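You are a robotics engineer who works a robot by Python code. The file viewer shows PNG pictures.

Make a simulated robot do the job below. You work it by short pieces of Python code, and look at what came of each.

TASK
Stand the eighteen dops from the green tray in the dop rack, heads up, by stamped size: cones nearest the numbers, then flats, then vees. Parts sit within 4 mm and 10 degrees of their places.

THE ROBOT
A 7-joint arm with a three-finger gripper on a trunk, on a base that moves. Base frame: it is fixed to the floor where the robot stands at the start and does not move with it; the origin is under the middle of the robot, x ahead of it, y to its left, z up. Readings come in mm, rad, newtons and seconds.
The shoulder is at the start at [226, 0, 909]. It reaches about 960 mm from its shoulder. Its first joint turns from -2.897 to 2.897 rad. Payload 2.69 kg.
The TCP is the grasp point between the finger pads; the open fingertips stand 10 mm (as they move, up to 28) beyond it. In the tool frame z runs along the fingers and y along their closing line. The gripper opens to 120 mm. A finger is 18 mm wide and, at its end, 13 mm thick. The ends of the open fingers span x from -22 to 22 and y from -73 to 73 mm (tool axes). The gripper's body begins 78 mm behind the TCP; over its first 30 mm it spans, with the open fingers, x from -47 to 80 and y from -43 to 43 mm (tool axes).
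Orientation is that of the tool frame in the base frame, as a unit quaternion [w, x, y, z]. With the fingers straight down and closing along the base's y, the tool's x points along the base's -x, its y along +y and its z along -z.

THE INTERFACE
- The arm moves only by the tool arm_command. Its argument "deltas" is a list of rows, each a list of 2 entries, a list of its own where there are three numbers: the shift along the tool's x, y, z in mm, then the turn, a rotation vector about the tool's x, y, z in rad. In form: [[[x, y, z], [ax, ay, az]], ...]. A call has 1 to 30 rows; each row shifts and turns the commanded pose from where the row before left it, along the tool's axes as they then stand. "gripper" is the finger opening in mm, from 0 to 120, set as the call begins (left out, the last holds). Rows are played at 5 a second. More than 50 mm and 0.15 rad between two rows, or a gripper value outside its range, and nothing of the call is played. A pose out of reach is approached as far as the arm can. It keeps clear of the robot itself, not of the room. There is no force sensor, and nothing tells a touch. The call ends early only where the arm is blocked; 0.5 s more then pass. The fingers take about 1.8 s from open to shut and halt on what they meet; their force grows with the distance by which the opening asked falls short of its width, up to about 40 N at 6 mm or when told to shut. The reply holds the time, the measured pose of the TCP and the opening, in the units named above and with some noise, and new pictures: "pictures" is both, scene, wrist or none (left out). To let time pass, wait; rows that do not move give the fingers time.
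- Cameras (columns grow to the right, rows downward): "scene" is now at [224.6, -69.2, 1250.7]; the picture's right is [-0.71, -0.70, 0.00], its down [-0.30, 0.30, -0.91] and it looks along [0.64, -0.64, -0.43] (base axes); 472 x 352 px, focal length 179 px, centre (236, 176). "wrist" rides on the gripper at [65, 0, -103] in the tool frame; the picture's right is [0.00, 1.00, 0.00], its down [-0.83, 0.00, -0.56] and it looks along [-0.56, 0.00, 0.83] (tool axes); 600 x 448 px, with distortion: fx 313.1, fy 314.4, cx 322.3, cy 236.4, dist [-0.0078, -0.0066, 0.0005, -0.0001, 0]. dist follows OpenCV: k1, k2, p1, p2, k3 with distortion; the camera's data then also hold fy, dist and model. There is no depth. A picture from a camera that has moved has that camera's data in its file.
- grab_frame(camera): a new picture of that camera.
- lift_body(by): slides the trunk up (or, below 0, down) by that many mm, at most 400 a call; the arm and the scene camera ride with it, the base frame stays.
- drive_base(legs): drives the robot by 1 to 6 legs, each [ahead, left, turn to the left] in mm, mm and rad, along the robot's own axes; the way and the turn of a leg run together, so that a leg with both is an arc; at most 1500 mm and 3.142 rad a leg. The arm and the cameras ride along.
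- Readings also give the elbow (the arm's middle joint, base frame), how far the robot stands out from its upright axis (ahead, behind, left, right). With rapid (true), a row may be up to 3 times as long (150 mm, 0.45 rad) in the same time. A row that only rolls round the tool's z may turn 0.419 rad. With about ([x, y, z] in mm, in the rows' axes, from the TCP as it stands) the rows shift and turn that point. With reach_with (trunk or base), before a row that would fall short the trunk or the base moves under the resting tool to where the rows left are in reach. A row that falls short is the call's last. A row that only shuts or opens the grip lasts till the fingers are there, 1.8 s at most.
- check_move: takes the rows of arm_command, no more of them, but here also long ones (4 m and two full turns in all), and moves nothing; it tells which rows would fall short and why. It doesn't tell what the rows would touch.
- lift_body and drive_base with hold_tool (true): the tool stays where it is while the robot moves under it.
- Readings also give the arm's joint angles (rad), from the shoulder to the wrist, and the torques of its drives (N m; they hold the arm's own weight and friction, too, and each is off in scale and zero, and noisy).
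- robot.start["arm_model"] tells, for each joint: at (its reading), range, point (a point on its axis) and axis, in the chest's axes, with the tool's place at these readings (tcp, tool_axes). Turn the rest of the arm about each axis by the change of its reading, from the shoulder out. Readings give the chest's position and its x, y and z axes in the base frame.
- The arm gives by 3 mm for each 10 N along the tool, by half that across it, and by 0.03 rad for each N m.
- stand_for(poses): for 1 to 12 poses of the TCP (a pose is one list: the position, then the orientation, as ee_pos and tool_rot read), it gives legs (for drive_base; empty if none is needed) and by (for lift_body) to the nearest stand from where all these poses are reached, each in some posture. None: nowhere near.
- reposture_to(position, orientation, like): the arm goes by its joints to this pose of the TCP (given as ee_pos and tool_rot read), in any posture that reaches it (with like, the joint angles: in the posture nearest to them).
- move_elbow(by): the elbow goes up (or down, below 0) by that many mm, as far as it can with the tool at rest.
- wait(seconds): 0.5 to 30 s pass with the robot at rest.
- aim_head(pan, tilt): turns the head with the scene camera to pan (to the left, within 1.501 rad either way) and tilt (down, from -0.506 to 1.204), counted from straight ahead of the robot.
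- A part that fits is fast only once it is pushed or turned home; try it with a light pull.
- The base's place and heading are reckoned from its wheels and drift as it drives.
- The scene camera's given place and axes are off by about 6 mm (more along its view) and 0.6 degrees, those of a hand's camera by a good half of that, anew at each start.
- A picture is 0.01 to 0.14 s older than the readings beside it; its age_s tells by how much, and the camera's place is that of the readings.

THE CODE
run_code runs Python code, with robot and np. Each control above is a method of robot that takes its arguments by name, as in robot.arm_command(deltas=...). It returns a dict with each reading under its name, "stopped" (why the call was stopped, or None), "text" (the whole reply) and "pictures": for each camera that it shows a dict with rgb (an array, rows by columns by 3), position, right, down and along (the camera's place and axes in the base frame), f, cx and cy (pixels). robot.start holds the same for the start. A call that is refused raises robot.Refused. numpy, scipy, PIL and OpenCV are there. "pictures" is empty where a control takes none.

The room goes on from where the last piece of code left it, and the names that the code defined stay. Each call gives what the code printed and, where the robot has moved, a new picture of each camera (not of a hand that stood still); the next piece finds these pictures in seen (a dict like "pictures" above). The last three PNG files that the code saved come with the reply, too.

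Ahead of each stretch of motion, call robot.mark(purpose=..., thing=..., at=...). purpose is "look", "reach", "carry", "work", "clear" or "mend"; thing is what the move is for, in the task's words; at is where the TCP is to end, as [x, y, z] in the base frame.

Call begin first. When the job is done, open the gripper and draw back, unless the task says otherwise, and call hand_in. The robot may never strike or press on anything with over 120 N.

Request:
begin()

```text
The code runs in /workdir/runs/start0.
t: 0.0
ee_pos: [652.6, 58.6, 1025.2]
tool_rot: [0.0, 0.0, 1.0, 0.0]
width: 120.1
joint angles: [0.798, 2.056, -1.065, 1.585, 2.117, -2.007, 1.038]
joint torques: [-0.13, 15.16, 8.65, -3.44, 0.1, 0.11, -0.03]
elbow: [464.4, -203.0, 1092.2]
trunk travel left (down, up): [-486.0, 127.0]
robot x, y, heading: [1.9, -1.7, 0.0]
stands out: [702.0, 306.0, 306.0, 306.0]
chest position: [125.6, 0.8, 909.0]
chest axes: [[1.0, 0.0, 0.0], [0.0, 1.0, 0.0], [0.0, 0.0, 1.0]]
head pan, tilt: [-0.789, 0.44]
at 0 s; pictures: scene, wrist
```

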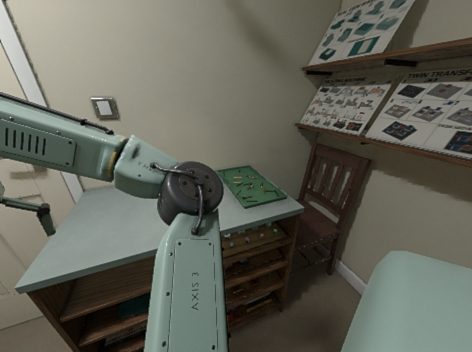

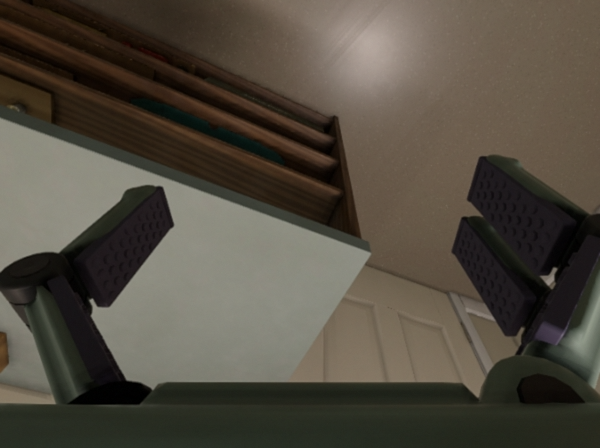

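```python
import json, cv2
from PIL import Image
s=robot.start
for k,v in s.items():
    if k not in('pictures',): print(k, v)
for c,p in s['pictures'].items():
    print(c,{k:v for k,v in p.items() if k!='rgb'})
im=Image.fromarray(s['pictures']['scene']['rgb']); im.resize((1416,1056),Image.LANCZOS).save('a.png')
im.crop((190,140,320,260)).resize((1300,1200),Image.BICUBIC).save('b.png')
print([m for m in dir(robot) if not m.startswith('_')])
```

```text
stopped None
text t: 0.0
ee_pos: [652.6, 58.6, 1025.2]
tool_rot: [0.0, 0.0, 1.0, 0.0]
width: 120.1
joint angles: [0.798, 2.056, -1.065, 1.585, 2.117, -2.007, 1.038]
joint torques: [-0.13, 15.16, 8.65, -3.44, 0.1, 0.11, -0.03]
elbow: [464.4, -203.0, 1092.2]
trunk travel left (down, up): [-486.0, 127.0]
robot x, y, heading: [1.9, -1.7, 0.0]
stands out: [702.0, 306.0, 306.0, 306.0]
chest position: [125.6, 0.8, 909.0]
chest axes: [[1.0, 0.0, 0.0], [0.0, 1.0, 0.0], [0.0, 0.0, 1.0]]
head pan, tilt: [-0.789, 0.44]
t 0.0
ee_pos [652.6, 58.6, 1025.2]
tool_rot [0.0, 0.0, 1.0, 0.0]
width 120.1
joint angles [0.798, 2.056, -1.065, 1.585, 2.117, -2.007, 1.038]
joint torques [-0.13, 15.16, 8.65, -3.44, 0.1, 0.11, -0.03]
elbow [464.4, -203.0, 1092.2]
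trunk travel left (down, up) [-486.0, 127.0]
robot x, y, heading [1.9, -1.7, 0.0]
stands out [702.0, 306.0, 306.0, 306.0]
chest position [125.6, 0.8, 909.0]
chest axes [[1.0, 0.0, 0.0], [0.0, 1.0, 0.0], [0.0, 0.0, 1.0]]
head pan, tilt [-0.789, 0.44]
arm_model {'at': [0.79779, 2.05582, -1.06448, 1.58493, 2.11778, -2.00748, 1.03865], 'range': [[-2.86234, 2.86234], [-1.15192, 2.16421], [-2.56563, 2.56563], [0.03491, 2.56563], [-2.86234, 2.86234], [-2.00713, 2.00713], [-3.00197, 3.00197]], 'point': [[100.0, 0.0, 100.0], [100.0, 0.0, 0.0], [166.7, -68.4, 50.3], [338.9, -200.7, 183.0], [413.9, -132.7, 248.3], [526.3, 58.6, 351.7], [526.4, 58.6, 281.7]], 'axis': [[0.0, 0.0, -1.0], [-0.7158, -0.6983, 0.0], [0.6178, -0.6333, 0.4662], [-0.6318, -0.0468, 0.7737], [0.4594, 0.7814, 0.4224], [0.8619, -0.5072, 0.0008], [0.0004, -0.0008, -1.0]], 'slides': [False, False, False, False, False, False, False], 'tcp': [526.4, 58.4, 116.3], 'tool_axes': [[-1.0, -0.0003, -0.0004], [-0.0003, 1.0, -0.0008], [0.0004, -0.0008, -1.0]]}
scene {'position': array([ 224.6,  -69.2, 1250.7]), 'right': array([-0.71  , -0.7042,  0.    ]), 'down': array([-0.2995,  0.302 , -0.905 ]), 'along': array([ 0.6373, -0.6426, -0.4254]), 'f': 178.8, 'cx': 236.0, 'cy': 176.0, 'age_s': 0.043}
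wrist {'position': array([ 587.2,   57.4, 1127.8]), 'right': array([-4.2e-03,  1.0e+00,  5.0e-04]), 'down': array([0.8303, 0.0032, 0.5573]), 'along': array([ 0.5573,  0.0027, -0.8303]), 'f': 313.1, 'cx': 322.3, 'cy': 236.4, 'fy': 314.4, 'dist': array([-0.0078, -0.0066,  0.0005, -0.0001,  0.    ]), 'model': 'radial', 'age_s': 0.031}
['Refused', 'start']
at 0 s; pictures: a.png, b.png
```

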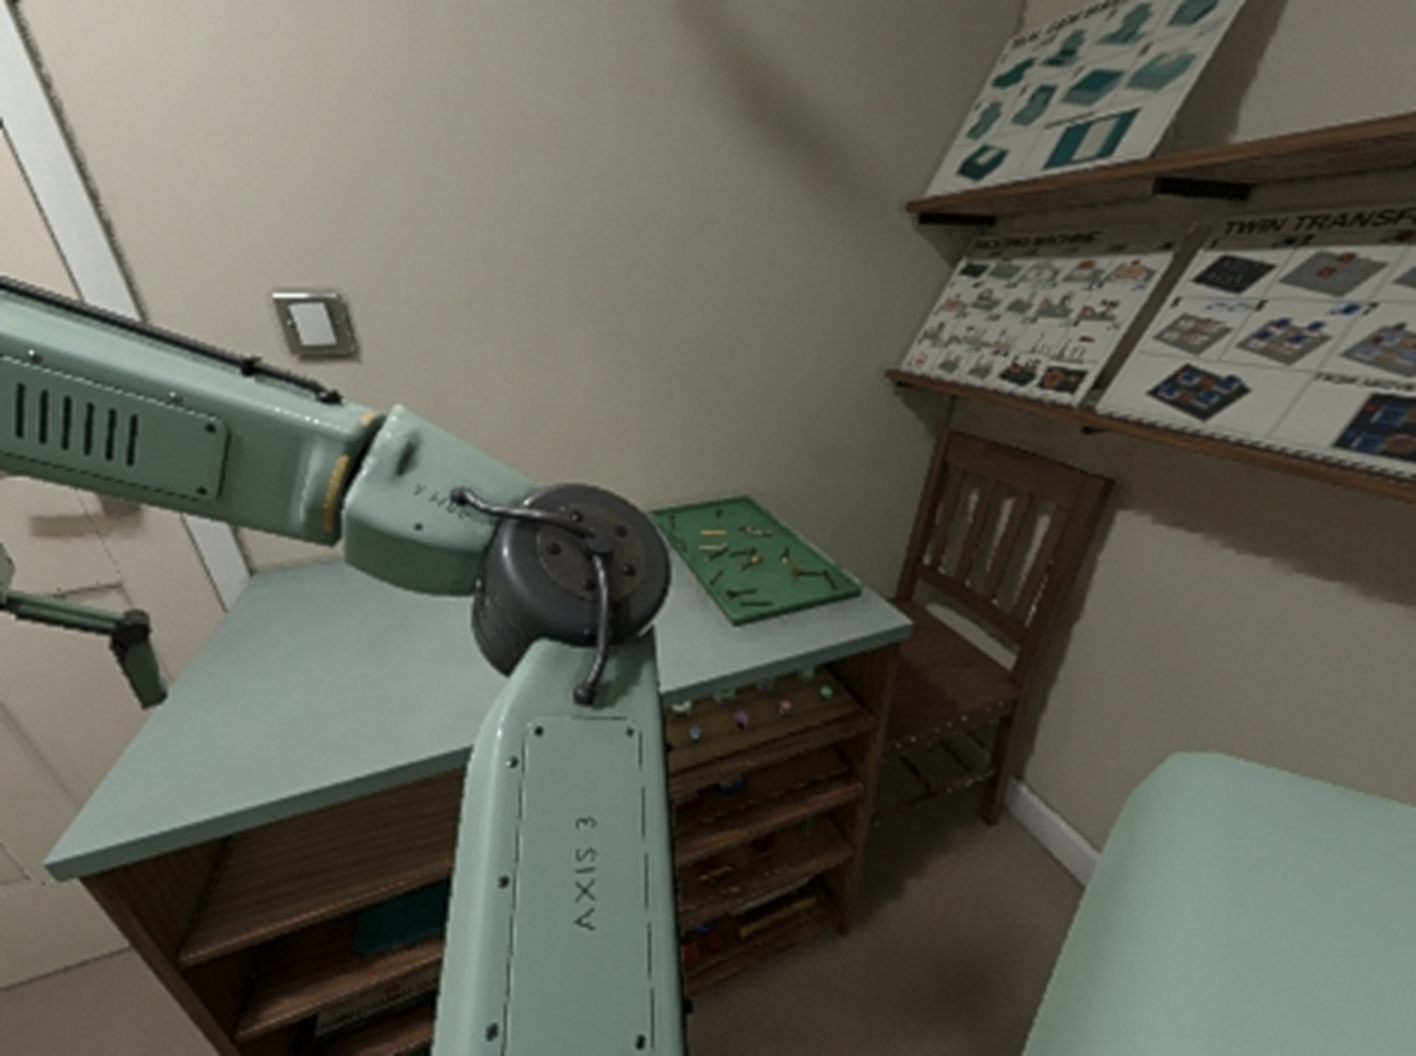

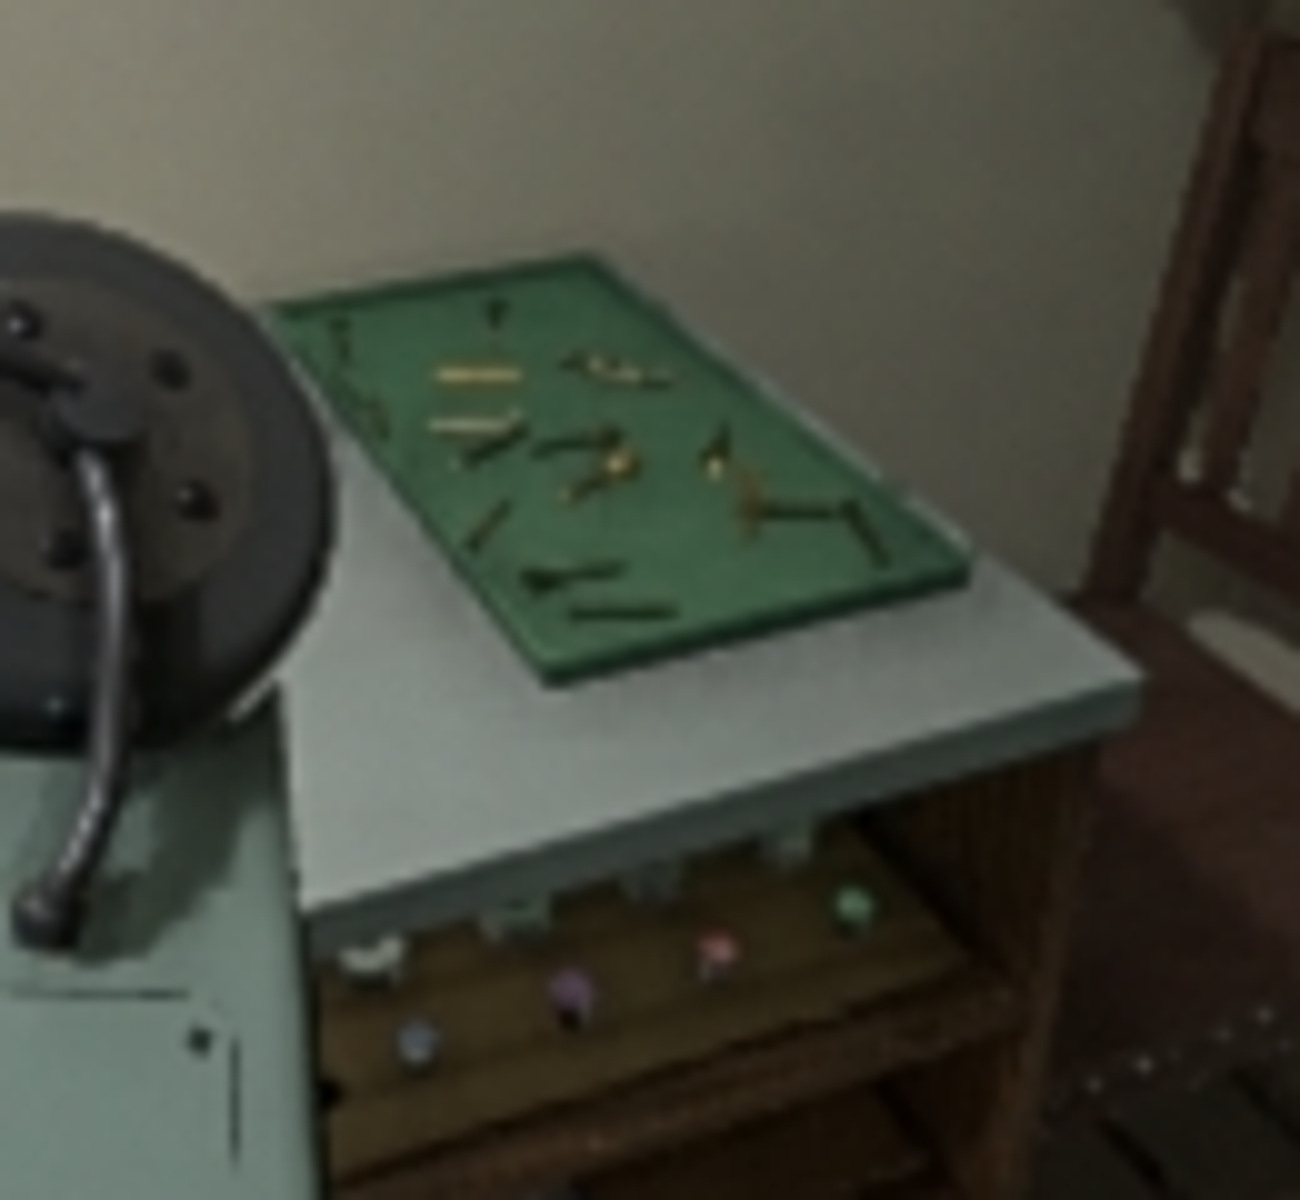

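```python
from scipy.spatial.transform import Rotation as Rot
np.set_printoptions(precision=3,suppress=True,linewidth=160)
def ray(p,uv):
    uv=np.array(uv,float).reshape(-1,2)
    K=np.array([[p['f'],0,p['cx']],[0,p.get('fy',p['f']),p['cy']],[0,0,1.]])
    if 'dist' in p: n=cv2.undistortPoints(uv.reshape(-1,1,2),K,np.array(p['dist'])).reshape(-1,2)
    else: n=(uv-[p['cx'],p['cy']])/p['f']
    d=n[:,:1]*p['right']+n[:,1:]*p['down']+p['along']
    return d/np.linalg.norm(d,axis=1,keepdims=True)
def onz(p,uv,z):
    d=ray(p,uv); t=(z-p['position'][2])/d[:,2]
    return p['position']+d*t[:,None]
def proj(p,X):
    X=np.array(X,float).reshape(-1,3)-p['position']
    c=np.stack([X@p['right'],X@p['down'],X@p['along']],1)
    K=np.array([[p['f'],0,p['cx']],[0,p.get('fy',p['f']),p['cy']],[0,0,1.]])
    return cv2.projectPoints(c,np.zeros(3),np.zeros(3),K,np.array(p.get('dist',np.zeros(5)),float))[0].reshape(-1,2)
def tri(obs):
    A=np.zeros((3,3));b=np.zeros(3)
    for p,uv in obs:
        d=ray(p,uv)[0];M=np.eye(3)-np.outer(d,d);A+=M;b+=M@p['position']
    X=np.linalg.solve(A,b)
    return X,[np.round(proj(p,X)[0]-uv,1) for p,uv in obs]
S0=s['pictures']['scene'];W0=s['pictures']['wrist']
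X,e=tri([(S0,(15.5,287.5)),(W0,(369,251))]);print(X,e)
z=X[2]
print('table',onz(S0,[(15.5,287.5),(304,207.5),(84,191)],z))
print('tray',onz(S0,[(245,208),(287,196.5),(249.5,165.5),(216.5,170.5)],z+8))
print('wrist',onz(W0,[(0,118),(369,251),(290,381),(5,335),(5,365)],z))
Image.fromarray(W0['rgb']).resize((1200,896),Image.LANCZOS).save('a.png')
```

```text
[831.012 119.929 798.188] [array([ 0.1, -0.1]), array([ 0.2, -0.1])]
table [[ 830.894  120.153  798.188]
 [ 467.952 -732.459  798.188]
 [1321.984  -86.003  798.188]]
tray [[ 639.288 -541.432  806.188]
 [ 560.986 -748.649  806.188]
 [ 942.596 -921.203  806.188]
 [1034.041 -712.206  806.188]]
wrist [[ 663.51  -273.379  798.188]
 [ 831.117  119.701  798.188]
 [1127.343    0.446  798.188]
 [1004.066 -461.125  798.188]
 [1086.719 -509.127  798.188]]
at 0 s; pictures: a.png
```

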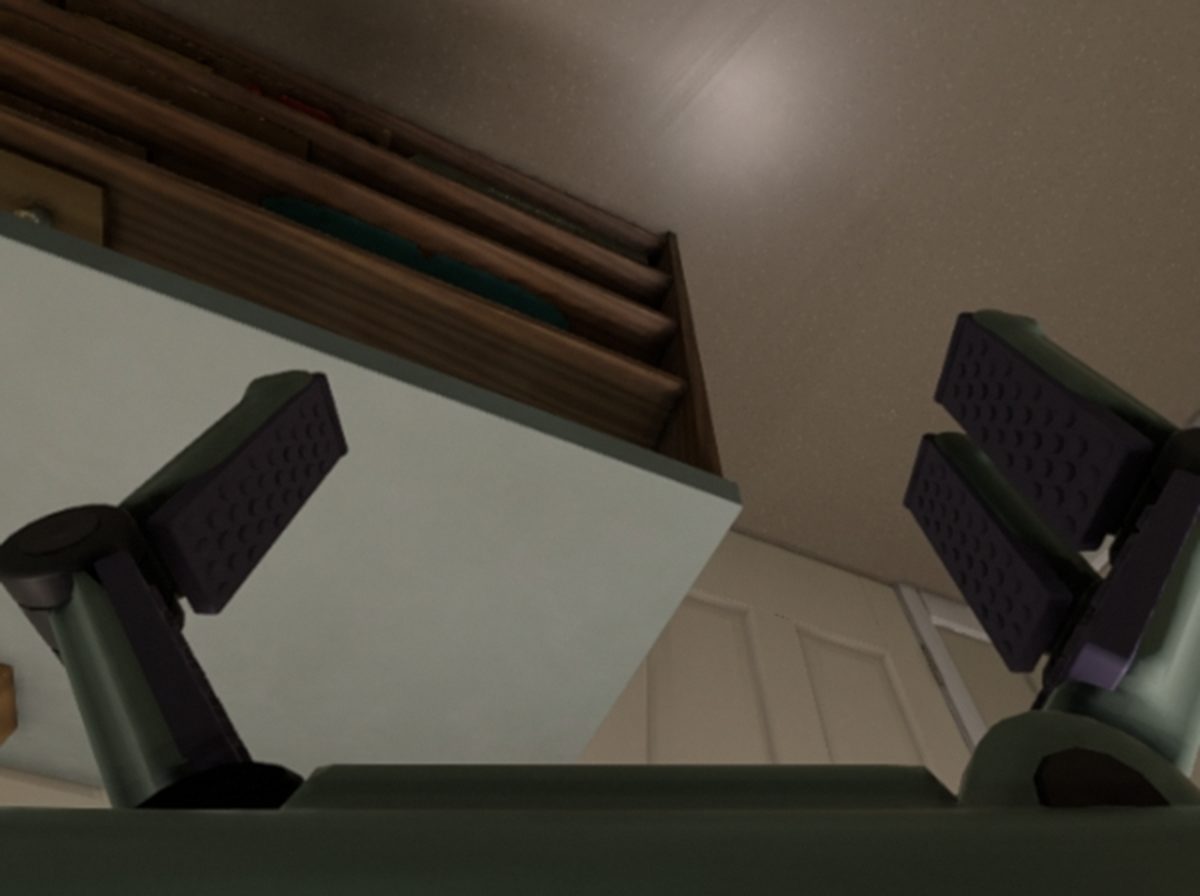

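```python
a=np.arctan2(-0.392,0.92);U=np.array([np.cos(a),np.sin(a),0]);V=np.array([-np.sin(a),np.cos(a),0])
def uv(X): X=np.array(X).reshape(-1,3); return np.stack([X@U,X@V,X[:,2]],1)
print(a)
print('chair foot, skirting, bench foot',uv(onz(S0,[(330,274),(336,268),(361,295),(282,311)],0)))
print('bench',uv(onz(S0,[(15.5,287.5),(304,207.5),(84,191)],798)))
print('tray',uv(onz(S0,[(245,208),(287,196.5),(249.5,165.5),(216.5,170.5)],806)))
for j,(pt,ax) in enumerate(zip(s['arm_model']['point'],s['arm_model']['axis'])): print(j,pt,ax,s['arm_model']['range'][j])
```

```text
-0.4027909490396481
chair foot, skirting, bench foot [[  809.284  -980.51      0.   ]
 [  829.689 -1065.938     0.   ]
 [  613.882 -1049.063     0.   ]
 [  734.327  -492.844     0.   ]]
bench [[ 717.5    436.408  798.   ]
 [ 717.817 -490.623  798.   ]
 [1250.32   439.253  798.   ]]
tray [[ 800.6   -247.623  806.   ]
 [ 809.795 -469.044  806.   ]
 [1228.68  -478.206  806.   ]
 [1230.884 -249.993  806.   ]]
0 [100.0, 0.0, 100.0] [0.0, 0.0, -1.0] [-2.86234, 2.86234]
1 [100.0, 0.0, 0.0] [-0.7158, -0.6983, 0.0] [-1.15192, 2.16421]
2 [166.7, -68.4, 50.3] [0.6178, -0.6333, 0.4662] [-2.56563, 2.56563]
3 [338.9, -200.7, 183.0] [-0.6318, -0.0468, 0.7737] [0.03491, 2.56563]
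4 [413.9, -132.7, 248.3] [0.4594, 0.7814, 0.4224] [-2.86234, 2.86234]
5 [526.3, 58.6, 351.7] [0.8619, -0.5072, 0.0008] [-2.00713, 2.00713]
6 [526.4, 58.6, 281.7] [0.0004, -0.0008, -1.0] [-3.00197, 3.00197]
at 0 s; pictures: none, as the robot has not moved
```

```python
D=(320*U-230*V)[:2]-np.array([1.9,-1.7]);th=a
c,sn=np.cos(-th/2),np.sin(-th/2)
v=np.array([[c,-sn],[sn,c]])@D*(th/2)/np.sin(th/2)
end=(320+651)*U+(-230+60)*V+[0,0,1025]
robot.mark(purpose="reach",thing="dops in the green tray",at=[float(x) for x in end])
r=robot.drive_base(legs=[[float(v[0]),float(v[1]),float(th)]])
print(r['text'])
```

```text
t: 2.9
ee_pos: [827.6, -532.3, 1025.8]
tool_rot: [0.0, 0.192, 0.981, 0.0]
width: 120.1
joint angles: [0.798, 2.056, -1.065, 1.585, 2.119, -2.007, 1.038]
joint torques: [0.17, 15.16, 8.64, -2.82, -0.04, -0.01, -0.1]
elbow: [555.2, -699.0, 1090.3]
trunk travel left (down, up): [-486.0, 127.0]
robot x, y, heading: [199.9, -343.2, -0.39]
stands out: [702.0, 306.0, 306.0, 306.0]
chest position: [318.5, -387.3, 908.3]
chest axes: [[0.9254, -0.379, 0.0002], [0.379, 0.9254, -0.0003], [-0.0001, 0.0003, 1.0]]
head pan, tilt: [-0.789, 0.44]
at 3 s; pictures: scene, wrist
```

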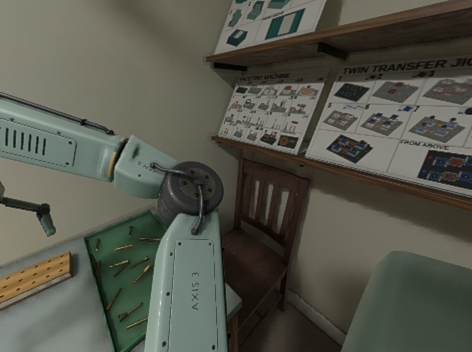

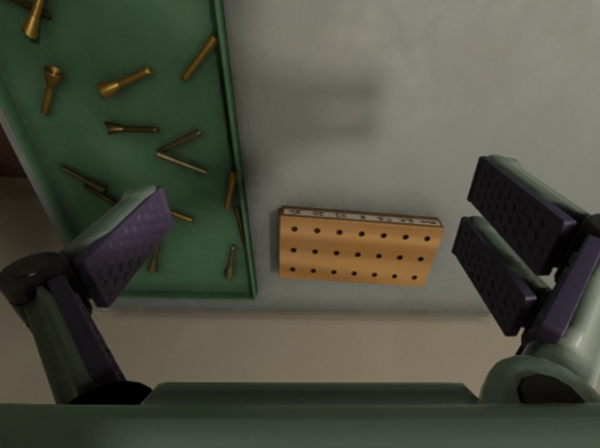

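```python
W1=seen['wrist'];S1=seen['scene']
robot.mark(purpose="look",thing="green tray and dop rack",at=r['ee_pos'])
r=robot.aim_head(pan=-0.1,tilt=0.8);S2=r['pictures']['scene']
def stack(cam,n=8):
    ps=[robot.grab_frame(camera=cam)['pictures'][cam] for _ in range(n)]
    p=dict(ps[-1]);p['rgb']=np.mean([q['rgb'].astype(np.float32) for q in ps],0)
    for k in('position','right','down','along'): p[k]=np.mean([q[k] for q in ps],0)
    return p
def crop(p,box,sc,name=None,gam=1.0,gain=1.0):
    im=p['rgb'] if isinstance(p,dict) else p
    x0,y0,x1,y1=box
    c=cv2.resize(im[y0:y1,x0:x1].astype(np.float32),None,fx=sc,fy=sc,interpolation=cv2.INTER_CUBIC)
    c=(np.clip(c*gain/255,0,1)**gam*255).astype(np.uint8)
    if name: Image.fromarray(c).save(name)
    return c
W1s=stack('wrist');S2s=stack('scene')
crop(W1s,(265,190,455,300),7,'a.png',0.8);crop(W1s,(0,0,270,310),4,'b.png',0.7);crop(S2s,(0,0,472,352),3,'c.png',0.8)
print(robot.grab_frame(camera='wrist')['text'])
```

```text
taken
at 4 s; pictures: scene, wrist, a.png, b.png, c.png
```

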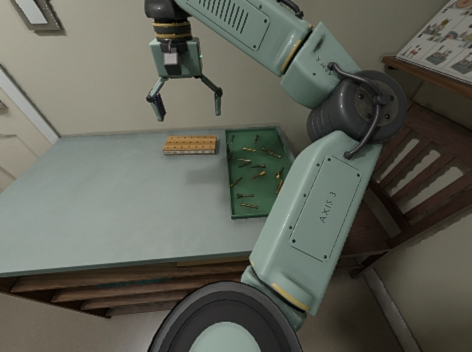

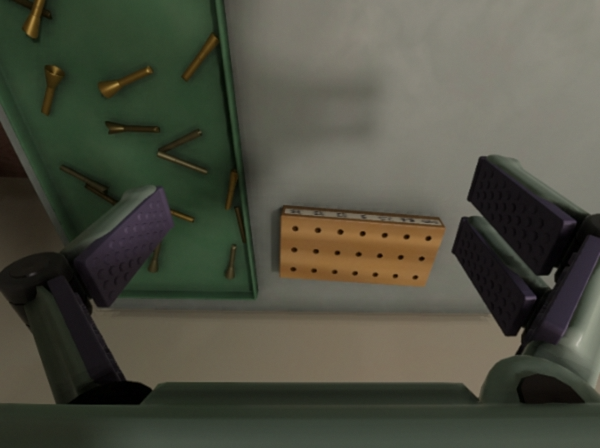

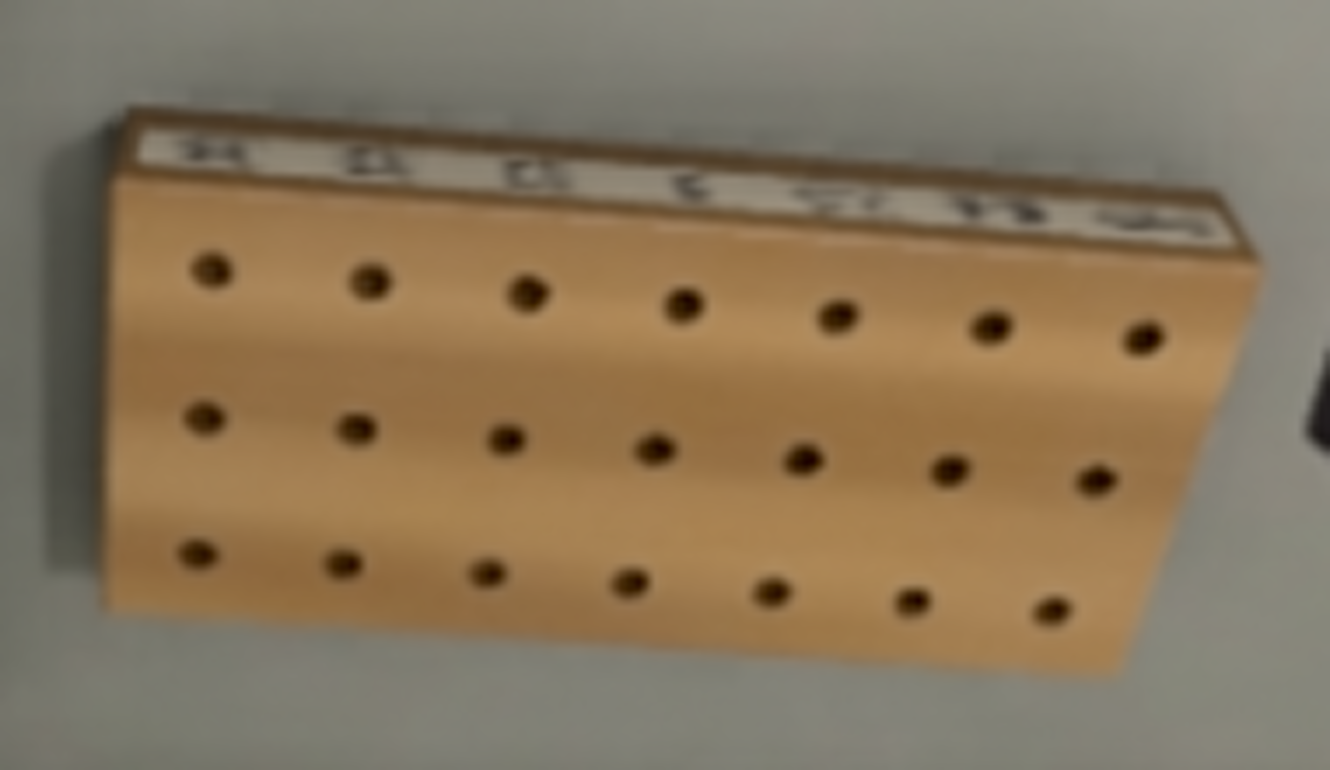

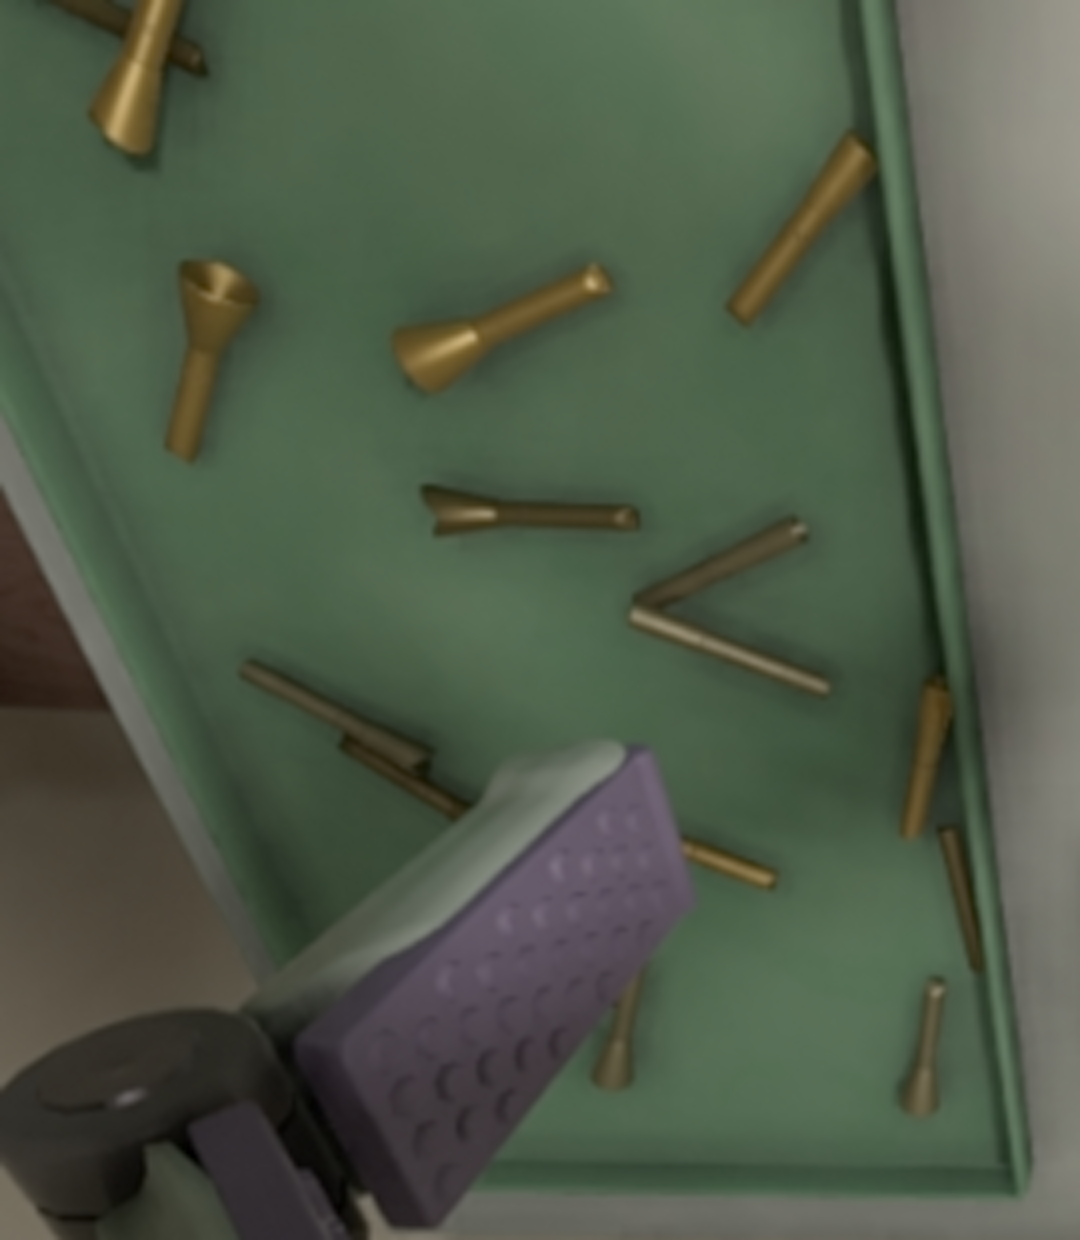

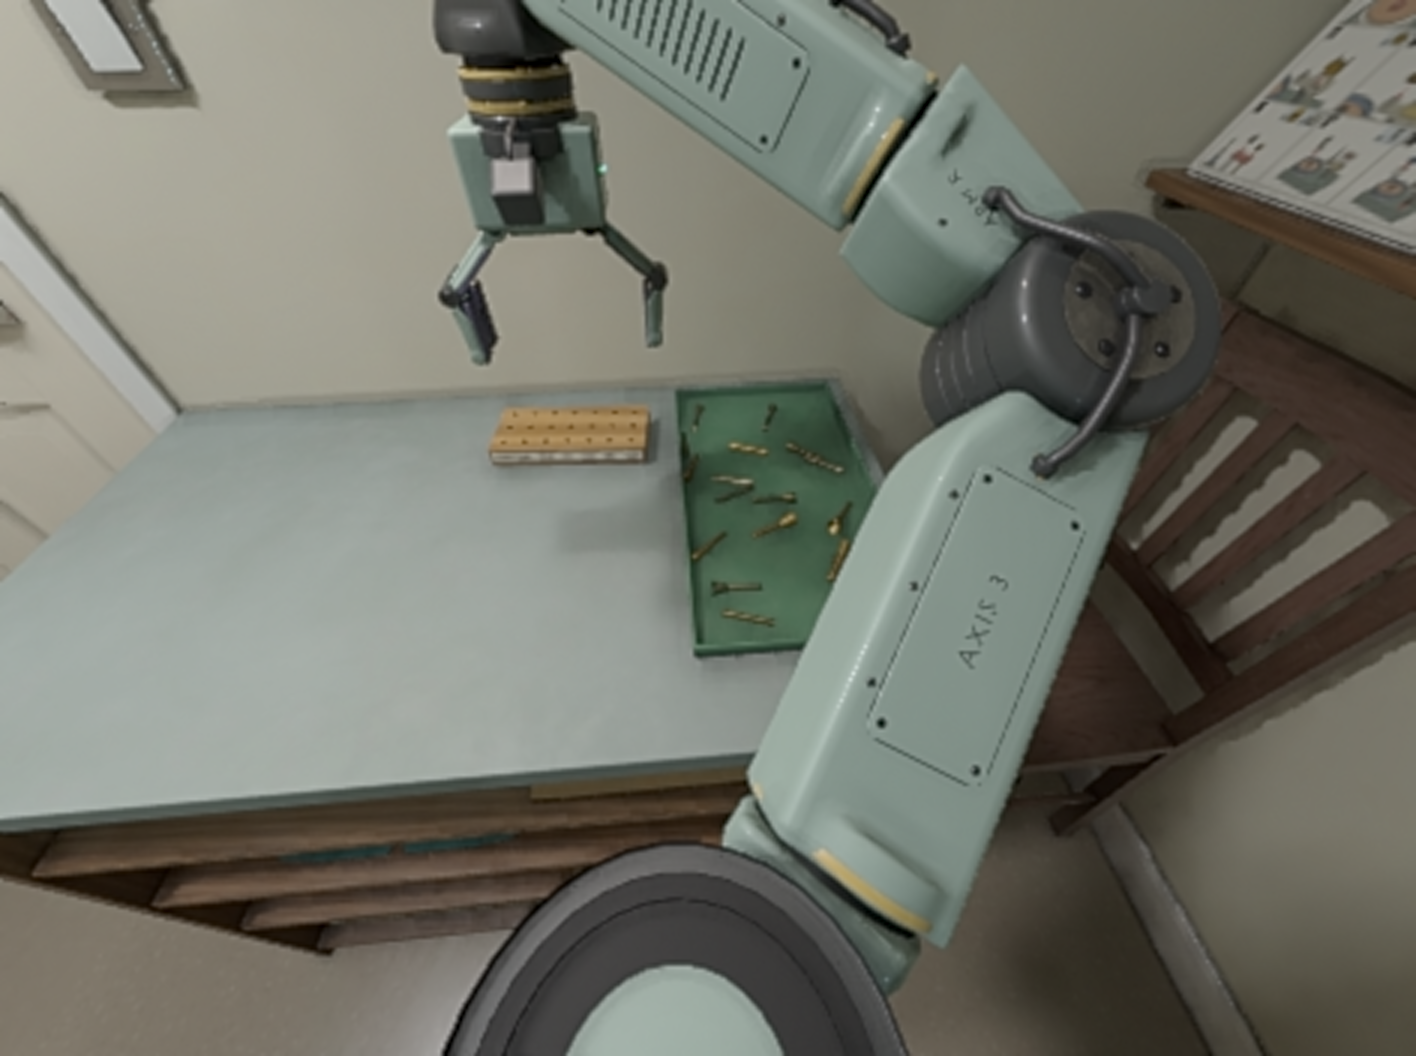

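```python
def c2p(pts,box,sc): return (np.array(pts,float)+0.5)/sc-0.5+np.array(box[:2])
hw=c2p([(212,271),(371,282),(528,293),(684,305),(838,316),(991,328),(1143,339),(204,418),(357,429),(507,440),(656,450),(803,460),(950,470),(1096,481),(198,554),(344,564),(488,574),(630,583),(772,592),(913,601),(1052,611)],(265,190),7)
crop(S2s,(155,125,225,160),20,'a.png')
for z in(798,810,820,825):
    H=uv(onz(W1s,hw,z));print(z,H[[0,6,14,20]],np.linalg.norm(H[6]-H[0])/6,np.linalg.norm(H[14]-H[0])/2)
cs=c2p([(130,105),(115,175),(1220,191),(1260,258),(106,608),(1120,678)],(265,190),7)
print('bottom',uv(onz(W1s,cs[[0,2]],798)))
for z in(812,816,820,824):print(z,uv(onz(W1s,cs[[1,3]],z)))
d=c2p([(412,358),(607,278),(425,510),(640,519),(865,143),(738,318),(218,280),(180,458),(632,612),(830,689)],(0,0),4)
P=uv(onz(W1s,d,804));print(P,np.linalg.norm(P[::2]-P[1::2],axis=1))
```

```text
798 [[1114.976 -199.359  798.   ]
 [1126.201  -31.032  798.   ]
 [1179.697 -203.989  798.   ]
 [1190.931  -35.699  798.   ]] 28.116872666292082 32.443089350935814
810 [[1107.372 -198.252  810.   ]
 [1118.187  -36.064  810.   ]
 [1169.732 -202.713  810.   ]
 [1180.557  -40.561  810.   ]] 27.09133323773432 31.259754784944285
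820 [[1101.035 -197.329  820.   ]
 [1111.509  -40.257  820.   ]
 [1161.428 -201.649  820.   ]
 [1171.911  -44.612  820.   ]] 26.23671704726952 30.27364264661803
825 [[1097.866 -196.867  825.   ]
 [1108.17   -42.354  825.   ]
 [1157.276 -201.117  825.   ]
 [1167.588  -46.638  825.   ]] 25.809408952037106 29.780586577454727
bottom [[1082.142 -212.255  798.   ]
 [1095.184  -24.006  798.   ]]
812 [[1087.713 -213.546  812.   ]
 [1100.021  -20.436  812.   ]]
816 [[1085.412 -212.98   816.   ]
 [1097.564  -22.323  816.   ]]
820 [[1083.111 -212.414  820.   ]
 [1095.106  -24.209  820.   ]]
824 [[1080.809 -211.849  824.   ]
 [1092.649  -26.096  824.   ]]
[[ 958.366 -377.404  804.   ]
 [ 940.914 -325.912  804.   ]
 [ 993.897 -386.888  804.   ]
 [ 995.447 -332.603  804.   ]
 [ 913.805 -262.035  804.   ]
 [ 948.914 -297.444  804.   ]
 [ 941.831 -417.197  804.   ]
 [ 981.679 -444.422  804.   ]
 [1019.642 -341.131  804.   ]
 [1040.312 -292.585  804.   ]] [54.369 54.308 49.865 48.26  52.763]
at 4 s; pictures: a.png
```

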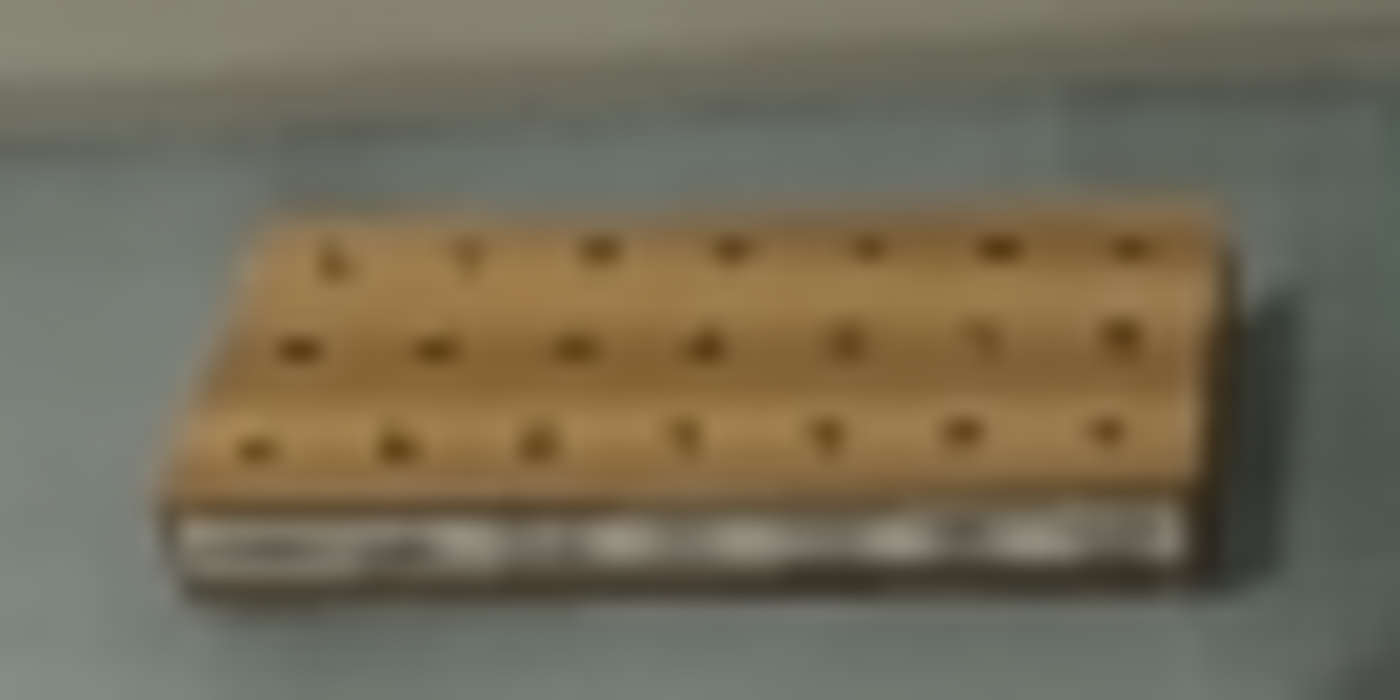

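```python
am=s['arm_model'];q0=np.array(am['at']);PT=np.array(am['point']);AX=np.array(am['axis']);AX/=np.linalg.norm(AX,axis=1,keepdims=True);RG=np.array(am['range'])
T0=np.eye(4);T0[:3,:3]=Rot.from_matrix(np.array(am['tool_axes']).T).as_matrix();T0[:3,3]=am['tcp']
def fk(q,full=False):
    T=np.eye(4);pts=[];axs=[]
    for j in range(7):
        pts.append(T[:3,:3]@PT[j]+T[:3,3]);axs.append(T[:3,:3]@AX[j])
        R=cv2.Rodrigues(AX[j]*(q[j]-q0[j]))[0];M=np.eye(4);M[:3,:3]=R;M[:3,3]=PT[j]-R@PT[j];T=T@M
    T=T@T0
    return (T,np.array(pts),np.array(axs)) if full else T
T,pp,aa=fk(np.zeros(7),True);print(T,pp,aa,sep='\n')
def q2R(q): return Rot.from_quat([q[1],q[2],q[3],q[0]]).as_matrix()
def R2q(R): x=Rot.from_matrix(R).as_quat(); return [float(x[3]),float(x[0]),float(x[1]),float(x[2])]
def chestT(r):
    C=np.eye(4);C[:3,:3]=np.array(r['chest axes']).T;C[:3,3]=r['chest position'];return C
print(chestT(r)@fk(r['joint angles']),r['ee_pos'],r['tool_rot'])
print(r.keys()); print(robot.grab_frame(camera='wrist').keys())
print(robot.check_move(deltas=[[[0,0,50],[0,0,0]]])['text'])
```

```text
[[  -1.      -0.       0.      99.953]
 [  -0.       1.       0.      -0.075]
 [  -0.       0.      -1.    -955.351]
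 [   0.       0.       0.       1.   ]]
[[ 100.       0.     100.   ]
 [ 100.       0.       0.   ]
 [  99.956   -0.02  -107.97 ]
 [ 135.285   -0.084 -359.996]
 [  99.935   -0.041 -475.164]
 [  99.923    0.02  -719.951]
 [ 100.011   -0.012 -789.951]]
[[ 0.  0. -1.]
 [ 0. -1.  0.]
 [-0. -0. -1.]
 [ 0. -1.  0.]
 [-0.  0. -1.]
 [-0. -1.  0.]
 [ 0.  0. -1.]]
[[  -0.925    0.379    0.001  827.503]
 [   0.379    0.925   -0.002 -532.727]
 [  -0.001   -0.001   -1.    1025.376]
 [   0.       0.       0.       1.   ]] [827.0, -533.3, 1024.2] [0.001, 0.193, 0.981, 0.0]
dict_keys(['stopped', 'text', 't', 'ee_pos', 'tool_rot', 'width', 'joint angles', 'joint torques', 'elbow', 'trunk travel left (down, up)', 'robot x, y, heading', 'stands out', 'chest position', 'chest axes', 'head pan, tilt', 'pictures'])
dict_keys(['stopped', 'text', 'taken', 'pictures'])
every row is in reach
at 4 s; pictures: scene, wrist
```

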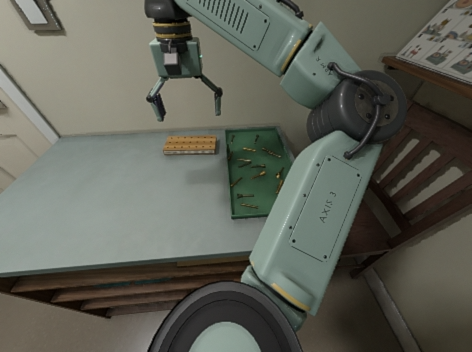

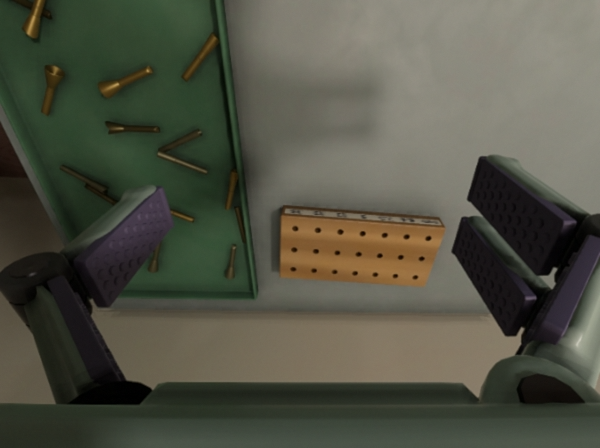

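```python
B=np.stack([U,V,[0,0,1.]],1)   # bench frame -> base
def b2w(p): return B@np.array(p,float)
def Rtool(z,x):
    z=np.array(z,float);z/=np.linalg.norm(z);x=np.array(x,float);x=x-z*(x@z);x/=np.linalg.norm(x)
    return np.stack([x,np.cross(z,x),z],1)
def hd(deg): return b2w([np.cos(np.radians(deg)),np.sin(np.radians(deg)),0])
UP=np.array([0,0,1.])
def Rz(t): return np.array([[np.cos(t),-np.sin(t),0],[np.sin(t),np.cos(t),0],[0,0,1]])
def Ry(t): return np.array([[np.cos(t),0,np.sin(t)],[0,1,0],[-np.sin(t),0,np.cos(t)]])
def Rx(t): return np.array([[1,0,0],[0,np.cos(t),-np.sin(t)],[0,np.sin(t),np.cos(t)]])
Rt0=np.diag([-1.,1,-1])
def ik(p,R,C,psi,wf=-1):
    # psi: elbow swivel, 0 = up, + = to the left
    Rc=C[:3,:3].T@R;pc=C[:3,:3].T@(p-C[:3,3]);Sh=np.array([100.,0,0])
    W=pc-Rc[:,2]*235.4-Sh;d=np.linalg.norm(W);L=361.73
    if d>2*L-1: return None
    n=W/d;e1=UP-n*n[2];e1/=np.linalg.norm(e1);e2=np.cross(e1,n)
    h=np.sqrt(L*L-d*d/4);m=e1*np.cos(psi)+e2*np.sin(psi);E=W/2+m*h
    off=np.arctan2(35.3,360);out=[]
    # elbow offset points to the outside (+x at zero)
    ang=np.arctan2(h,d/2);q4=-(2*ang)
    for sg in(1,):
        ua=E/L;fa=(W-E)/L;k=np.cross(ua,fa);k/=np.linalg.norm(k)
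        # joint 4 turns about -y(zero) by +q4
        z3=cv2.Rodrigues(k*(-off))[0]@ua; z5=cv2.Rodrigues(k*(off))[0]@fa
        q4=np.arccos(np.clip(z3@z5,-1,1))
        R3=np.stack([np.cross(-k,-z3),-k,-z3],1)
        e=Rot.from_matrix(R3).as_euler('ZYZ');
        if e[1]>0: e=np.array([e[0]+np.pi,-e[1],e[2]+np.pi])
        q123=-e
        R4=R3@Ry(-q4);Rw=R4.T@Rc@Rt0.T
        e=Rot.from_matrix(Rw).as_euler('ZYZ')
        if wf>0: e=np.array([e[0]+np.pi,-e[1],e[2]+np.pi])
        q=np.r_[q123,q4,-e];q=(q+np.pi)%(2*np.pi)-np.pi
    return q
C=chestT(r);qn=np.array(r['joint angles']);Tn=C@fk(qn)
best=min(((np.abs(ik(Tn[:3,3],Tn[:3,:3],C,ps)-qn).sum(),ps) for ps in np.radians(np.arange(-180,180,1))));print(best,ik(Tn[:3,3],Tn[:3,:3],C,best[1]),qn)
q=ik(Tn[:3,3],Tn[:3,:3],C,best[1]);print((C@fk(q))-Tn)
ps=np.array([robot.grab_frame(camera='wrist')['pictures']['wrist']['position'] for _ in range(8)]);print(ps)
```

```text
(np.float64(0.0162689494476409), np.float64(-1.53588974175501)) [ 0.796  2.053 -1.062  1.585  2.114 -2.01   1.04 ] [ 0.798  2.056 -1.065  1.585  2.117 -2.007  1.038]
[[-0.    -0.    -0.    -0.015]
 [-0.     0.     0.     0.007]
 [ 0.     0.    -0.    -0.023]
 [ 0.     0.     0.     0.   ]]
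[[ 767.7 -510.8 1127. ]
 [ 767.7 -510.8 1127. ]
 [ 767.7 -510.8 1127. ]
 [ 767.7 -510.8 1127. ]
 [ 767.7 -510.8 1127. ]
 [ 767.7 -510.8 1127. ]
 [ 767.7 -510.8 1127. ]
 [ 767.7 -510.8 1127. ]]
at 4 s; pictures: none, as the robot has not moved
```

```python
def feas(p,R,C,wf):
    o=[]
    for ps in range(-120,121,10):
        q=ik(p,R,C,np.radians(ps),wf)
        if q is None: return 'far'
        mg=np.minimum(q-RG[:,0],RG[:,1]-q)
        o.append('.' if mg.min()>0.05 else str(np.argmin(mg)+1))
    return ''.join(o)
def Rplace(adeg,beta=4):
    b=np.radians(beta);z=hd(adeg)*np.cos(b)-UP*np.sin(b);return Rtool(z,UP)
for dz,dv in((120,0),(0,0),(120,120)):
  C2=C.copy();C2[:3,3]+=UP*dz+V*dv
  print('--- trunk',dz,'left',dv,'  psi -120..120')
  for wf in(-1,1):
    for ad in(-90,-45,-20,0,20,45):
        R=Rplace(ad);print(wf,'place',ad,[feas(b2w([uu,vv,855])-R[:,2]*25,R,C2,wf) for uu,vv in((1101,-197),(1171,-45))])
    for h in(-135,-45,45,135):
        R=Rtool(-UP,hd(h));print(wf,'pick',h,[feas(b2w([uu,vv,830]),R,C2,wf) for uu,vv in((830,-300),(1000,-400),(1200,-300))])
```

```text
--- trunk 120 left 0   psi -120..120
-1 place -90 ['6666666666333333..5555...', 'far']
-1 place -45 ['6666666663333333.....5...', '66666666.3333333....555..']
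-1 place -20 ['.........3333333.........', '.........3333333.........']
-1 place 0 ['.........3333333.........', '.........3333333.........']
-1 place 20 ['.........3333333.........', '.........3333333.........']
-1 place 45 ['.........3333333.66666666', '7........3333333.........']
-1 pick -135 ['6......22222222222......6', '6......22222322222......6', '.........3333333.........']
-1 pick -45 ['6......22222222222......6', '6......22222322222......6', '.........3333333....7777.']
-1 pick 45 ['6....7722222222222......6', '6......22222322222......6', '.........3333333.........']
-1 pick 135 ['6......22222222222......6', '6......22222322222......6', '.........3333333.........']
1 place -90 ['6666666666333333.........', 'far']
1 place -45 ['6666666663333333.........', '66656666.3333333.........']
1 place -20 ['...55555.3333333.......55', '..5555...333333777777....']
1 place 0 ['......5555533333.........', '...5555555333333.......55']
1 place 20 ['55.......3333333555555...', '5......55533335555555....']
1 place 45 ['.....77777333333.66666666', '..5.....77333333..55555..']
1 pick -135 ['6....7722222222222......6', '6......22222322222......6', '.........3333333.........']
1 pick -45 ['6......22222222222......6', '6......22222322222......6', '.........3333333.........']
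1 pick 45 ['6......22222222222......6', '6......22222322222......6', '.........3333333.........']
1 pick 135 ['6......22222222222......6', '6......22222322222......6', '.........3333333....7777.']
--- trunk 0 left 0   psi -120..120
-1 place -90 ['6666666666333333...5555..', 'far']
-1 place -45 ['66666666222232222....5...', '66666666.2333332....55...']
-1 place -20 ['.......22222322222.......', '........222333222.....77.']
-1 place 0 ['.......22222322222.......', '........222232222........']
-1 place 20 ['.......22222322222.......', '.......22222322222.......']
-1 place 45 ['.......222223222266666666', '........222232222........']
-1 pick -135 ['66....2222222222222....66', '66....2222222222222....66', '6.......223333322.......6']
-1 pick -45 ['66....2222222222222....66', '66....2222222222222....66', '6.......223333322.......6']
-1 pick 45 ['66..777222222222222....66', '66....2222222222222....66', '6.......223333322.......6']
-1 pick 135 ['66....2222222222222....66', '66....2222222222222....66', '6.......223333322.......6']
1 place -90 ['6666666666333333.........', 'far']
1 place -45 ['66666666222232222........', '66666666.2333332.........']
1 place -20 ['.55555.22222322222..555..', '.55555..2223332227777....']
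1 place 0 ['5555555552223222555555555', '55555555222232222..55555.']
1 place 20 ['.55555.222223222225555555', '5555555552223222555555555']
1 place 45 ['.......222223222266665666', '...5....722232222..55555.']
1 pick -135 ['66..777222222222222....66', '66....2222222222222....66', '6.......223333322.......6']
1 pick -45 ['66....2222222222222....66', '66....2222222222222....66', '6.......223333322.......6']
1 pick 45 ['66....2222222222222....66', '66....2222222222222....66', '6.......223333322.......6']
1 pick 135 ['66....2222222222222....66', '66....2222222222222....66', '6.......223333322.......6']
--- trunk 120 left 120   psi -120..120
-1 place -90 ['6666666663333333...555...', 'far']
-1 place -45 ['.6666666.3333333.........', '6666666..3333333.....5...']
-1 place -20 ['.........3333333.........', '.........3333333.........']
-1 place 0 ['.........3333333.........', '.........3333333.........']
-1 place 20 ['7........3333333..6666...', '.........3333333.........']
-1 place 45 ['...5.....3333333666666666', '.........3333333...6666..']
-1 pick -135 ['6......22222222222......6', '6.......222333222.......6', '.........3333333.........']
-1 pick -45 ['6......22222222222......6', '6.......222333222.......6', '.........3333333.77777777']
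-1 pick 45 ['6.7....22222222222......6', '6.......222333222.......6', '.........3333333.........']
-1 pick 135 ['6......22222222222......6', '6.......222333222.......6', '.........3333333.........']
1 place -90 ['6666666663333333.........', 'far']
1 place -45 ['.6655666.33333377........', '6665666..3333333.........']
1 place -20 ['....555555333333........5', '..555555.3333333......55.']
1 place 0 ['5........333333555555....', '....555555533333........5']
1 place 20 ['..5......3333333..5555...', '55.......3333335555555...']
1 place 45 ['.........3333333666666666', '.....77777333333...5555..']
1 pick -135 ['6.7....22222222222......6', '6.......222333222.......6', '.........3333333.........']
1 pick -45 ['6......22222222222......6', '6.......222333222.......6', '.........3333333.........']
1 pick 45 ['6......22222222222......6', '6.......222333222.......6', '.........3333333.........']
1 pick 135 ['6......22222222222......6', '6.......222333222.......6', '.........3333333.77777777']
at 4 s; pictures: none, as the robot has not moved
```

```python
for a0,a2 in (((357,357),(185,89)),((293,355),(88,87)),((331,340),(141,69))):
    X,e=tri([(S0,c2p(a0,(0,0),3)),(S2s,c2p(a2,(0,0),3))]);print(uv(X),e)
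print(uv(onz(S2s,c2p([(180,410),(660,386),(835,378),(0,820),(750,752)],(0,0),3),798)))
print(uv(onz(W1s,[(115,311),(300,313),(485,316)],798)))
print('tray',uv(onz(W1s,[(257,298),(130,298),(223,0),(0,107)],808)))
c=crop(W1s,(60,280,520,345),3,None,1.0,1.8);c2=crop(S2s,(30,110,300,150),5,None,1.0,1.3)
Image.fromarray(np.vstack([c[:,:1350],c2])).save('a.png')
```

```text
[[1263.781  206.975 1138.976]] [array([-0.2, -0.7]), array([0.7, 1.4])]
[[1258.986  289.018 1144.133]] [array([-0. , -0.2]), array([0.2, 0.4])]
[[1263.2    235.468 1159.786]] [array([0.2, 0.6]), array([-0.7, -1.3])]
[[1257.867  438.692  798.   ]
 [1263.686 -227.221  798.   ]
 [1263.857 -489.312  798.   ]
 [ 720.108  255.168  798.   ]
 [ 722.147 -285.04   798.   ]]
[[1267.444 -475.874  798.   ]
 [1265.599 -196.068  798.   ]
 [1266.999   86.051  798.   ]]
tray [[1225.59  -255.304  808.   ]
 [1229.467 -435.697  808.   ]
 [ 888.86  -251.027  808.   ]
 [ 974.072 -483.034  808.   ]]
at 4 s; pictures: a.png
```

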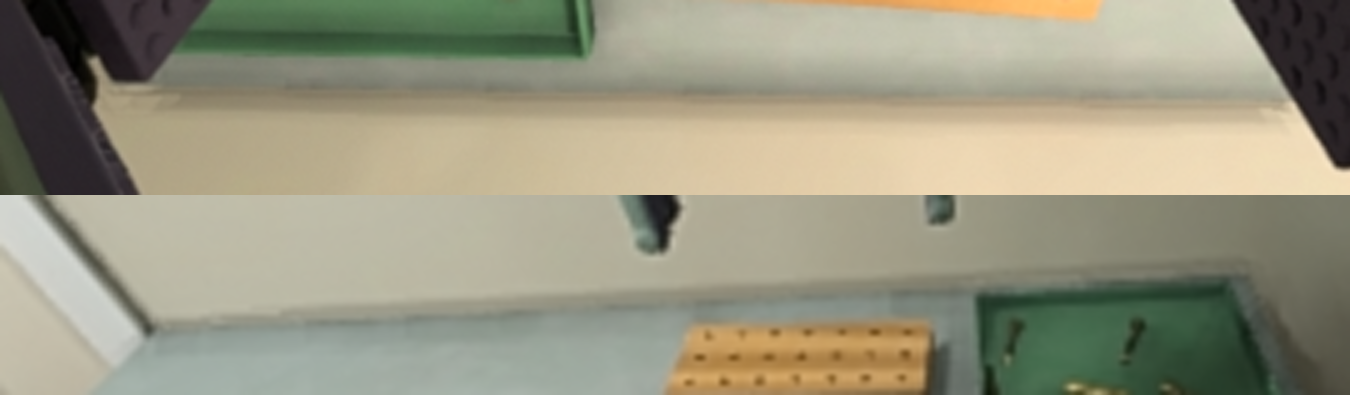

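```python
from scipy.spatial.transform import Slerp
import pickle,time
LOG=[]
def meas(r):
    T=chestT(r)@fk(r['joint angles']);return np.array(r['ee_pos'],float),q2R(r['tool_rot']),T
class St: pass
st=St();st.p=np.array([827.4,-532.8,1025.2]);st.R=q2R([0,0.1925,0.981,0]);st.g=120
def rows_for(path,p0=None,R0=None,dl=48,da=0.145):
    p=st.p if p0 is None else p0;R=st.R if R0 is None else R0;rows=[]
    for w in path:
        p1,R1=np.array(w[0],float),w[1];l=w[2] if len(w)>2 else dl
        rv=Rot.from_matrix(R.T@R1).as_rotvec()
        n=max(1,int(np.ceil(max(np.linalg.norm(p1-p)/l,np.linalg.norm(rv)/da))))
        dR=Rot.from_rotvec(rv/n).as_matrix();dp=(p1-p)/n
        for i in range(n):
            rows.append([[float(x) for x in R.T@dp],[float(x) for x in rv/n]]);R=R@dR
        p,R=p1,R1
    return rows,p,R
def report(r):
    p,R,T=meas(r)
    print('t',r['t'],'stop',r['stopped'],'uvz',uv(p)[0].round(1),'err',(B.T@(p-st.p)).round(1),'fk',(B.T@(T[:3,3]-st.p)).round(1),'rot',np.degrees(Rot.from_matrix(st.R.T@R).as_rotvec()).round(2),'w',r['width'])
    print('   q',r['joint angles'],'elbow',uv(r['elbow'])[0].round(0),'trunk',r['trunk travel left (down, up)'],'tq',r['joint torques'])
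def go(path,g=None,pics=None,quiet=False,**kw):
    global r
    rows,p,R=rows_for(path,**kw)
    for i in range(0,len(rows),30):
        k={}
        if g is not None and i==0: k['gripper']=float(g);st.g=g
        if pics and i+30>=len(rows): k['pictures']=pics
        r=robot.arm_command(deltas=rows[i:i+30],**k)
        if r['stopped']: print('STOPPED',r['text']);break
    st.p,st.R=p,R;LOG.append((p.copy(),R.copy(),{k:v for k,v in r.items() if k!='pictures'}))
    if not quiet: report(r)
    return r
def chk(path,**kw):
    rows,_,_=rows_for(path,**kw);print(len(rows),'rows:',robot.check_move(deltas=rows[:30])['text'])
def mark(purpose,thing,p): robot.mark(purpose=purpose,thing=thing,at=[float(round(x,1)) for x in p])
CAM=np.array([65.,0,-103])
def campose(c,yaw,tilt):
    # camera at c (bench), looking toward heading yaw; tilt>0 swings the fingers forward
    t=np.radians(tilt);z=hd(yaw)*np.sin(t)-UP*np.cos(t);R=Rtool(z,-hd(yaw));return b2w(c)-R@CAM,R
P1=campose([950,-135,945],0,12);print(uv(P1[0]))
mark('look','dop rack numbers',P1[0])
r=robot.lift_body(by=110,hold_tool=True);report(r)
chk([P1])
```

```text
[[1034.994 -135.     857.765]]
t 6.6 stop None uvz [ 971.6 -166.5 1025.6] err [ 1.6 -0.6  0.4] fk [ 0.8 -0.4 -0.7] rot [-0.02 -0.11  0.06] w 120.1
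   q [0.859, 1.902, -1.173, 1.834, 2.011, -1.843, 1.105] elbow [ 794. -463. 1146.] trunk [-596.0, 17.0] tq [0.02, 15.29, 9.37, -3.41, 0.15, 0.0, -0.08]
4 rows: every row is in reach
at 7 s; pictures: scene, wrist
```

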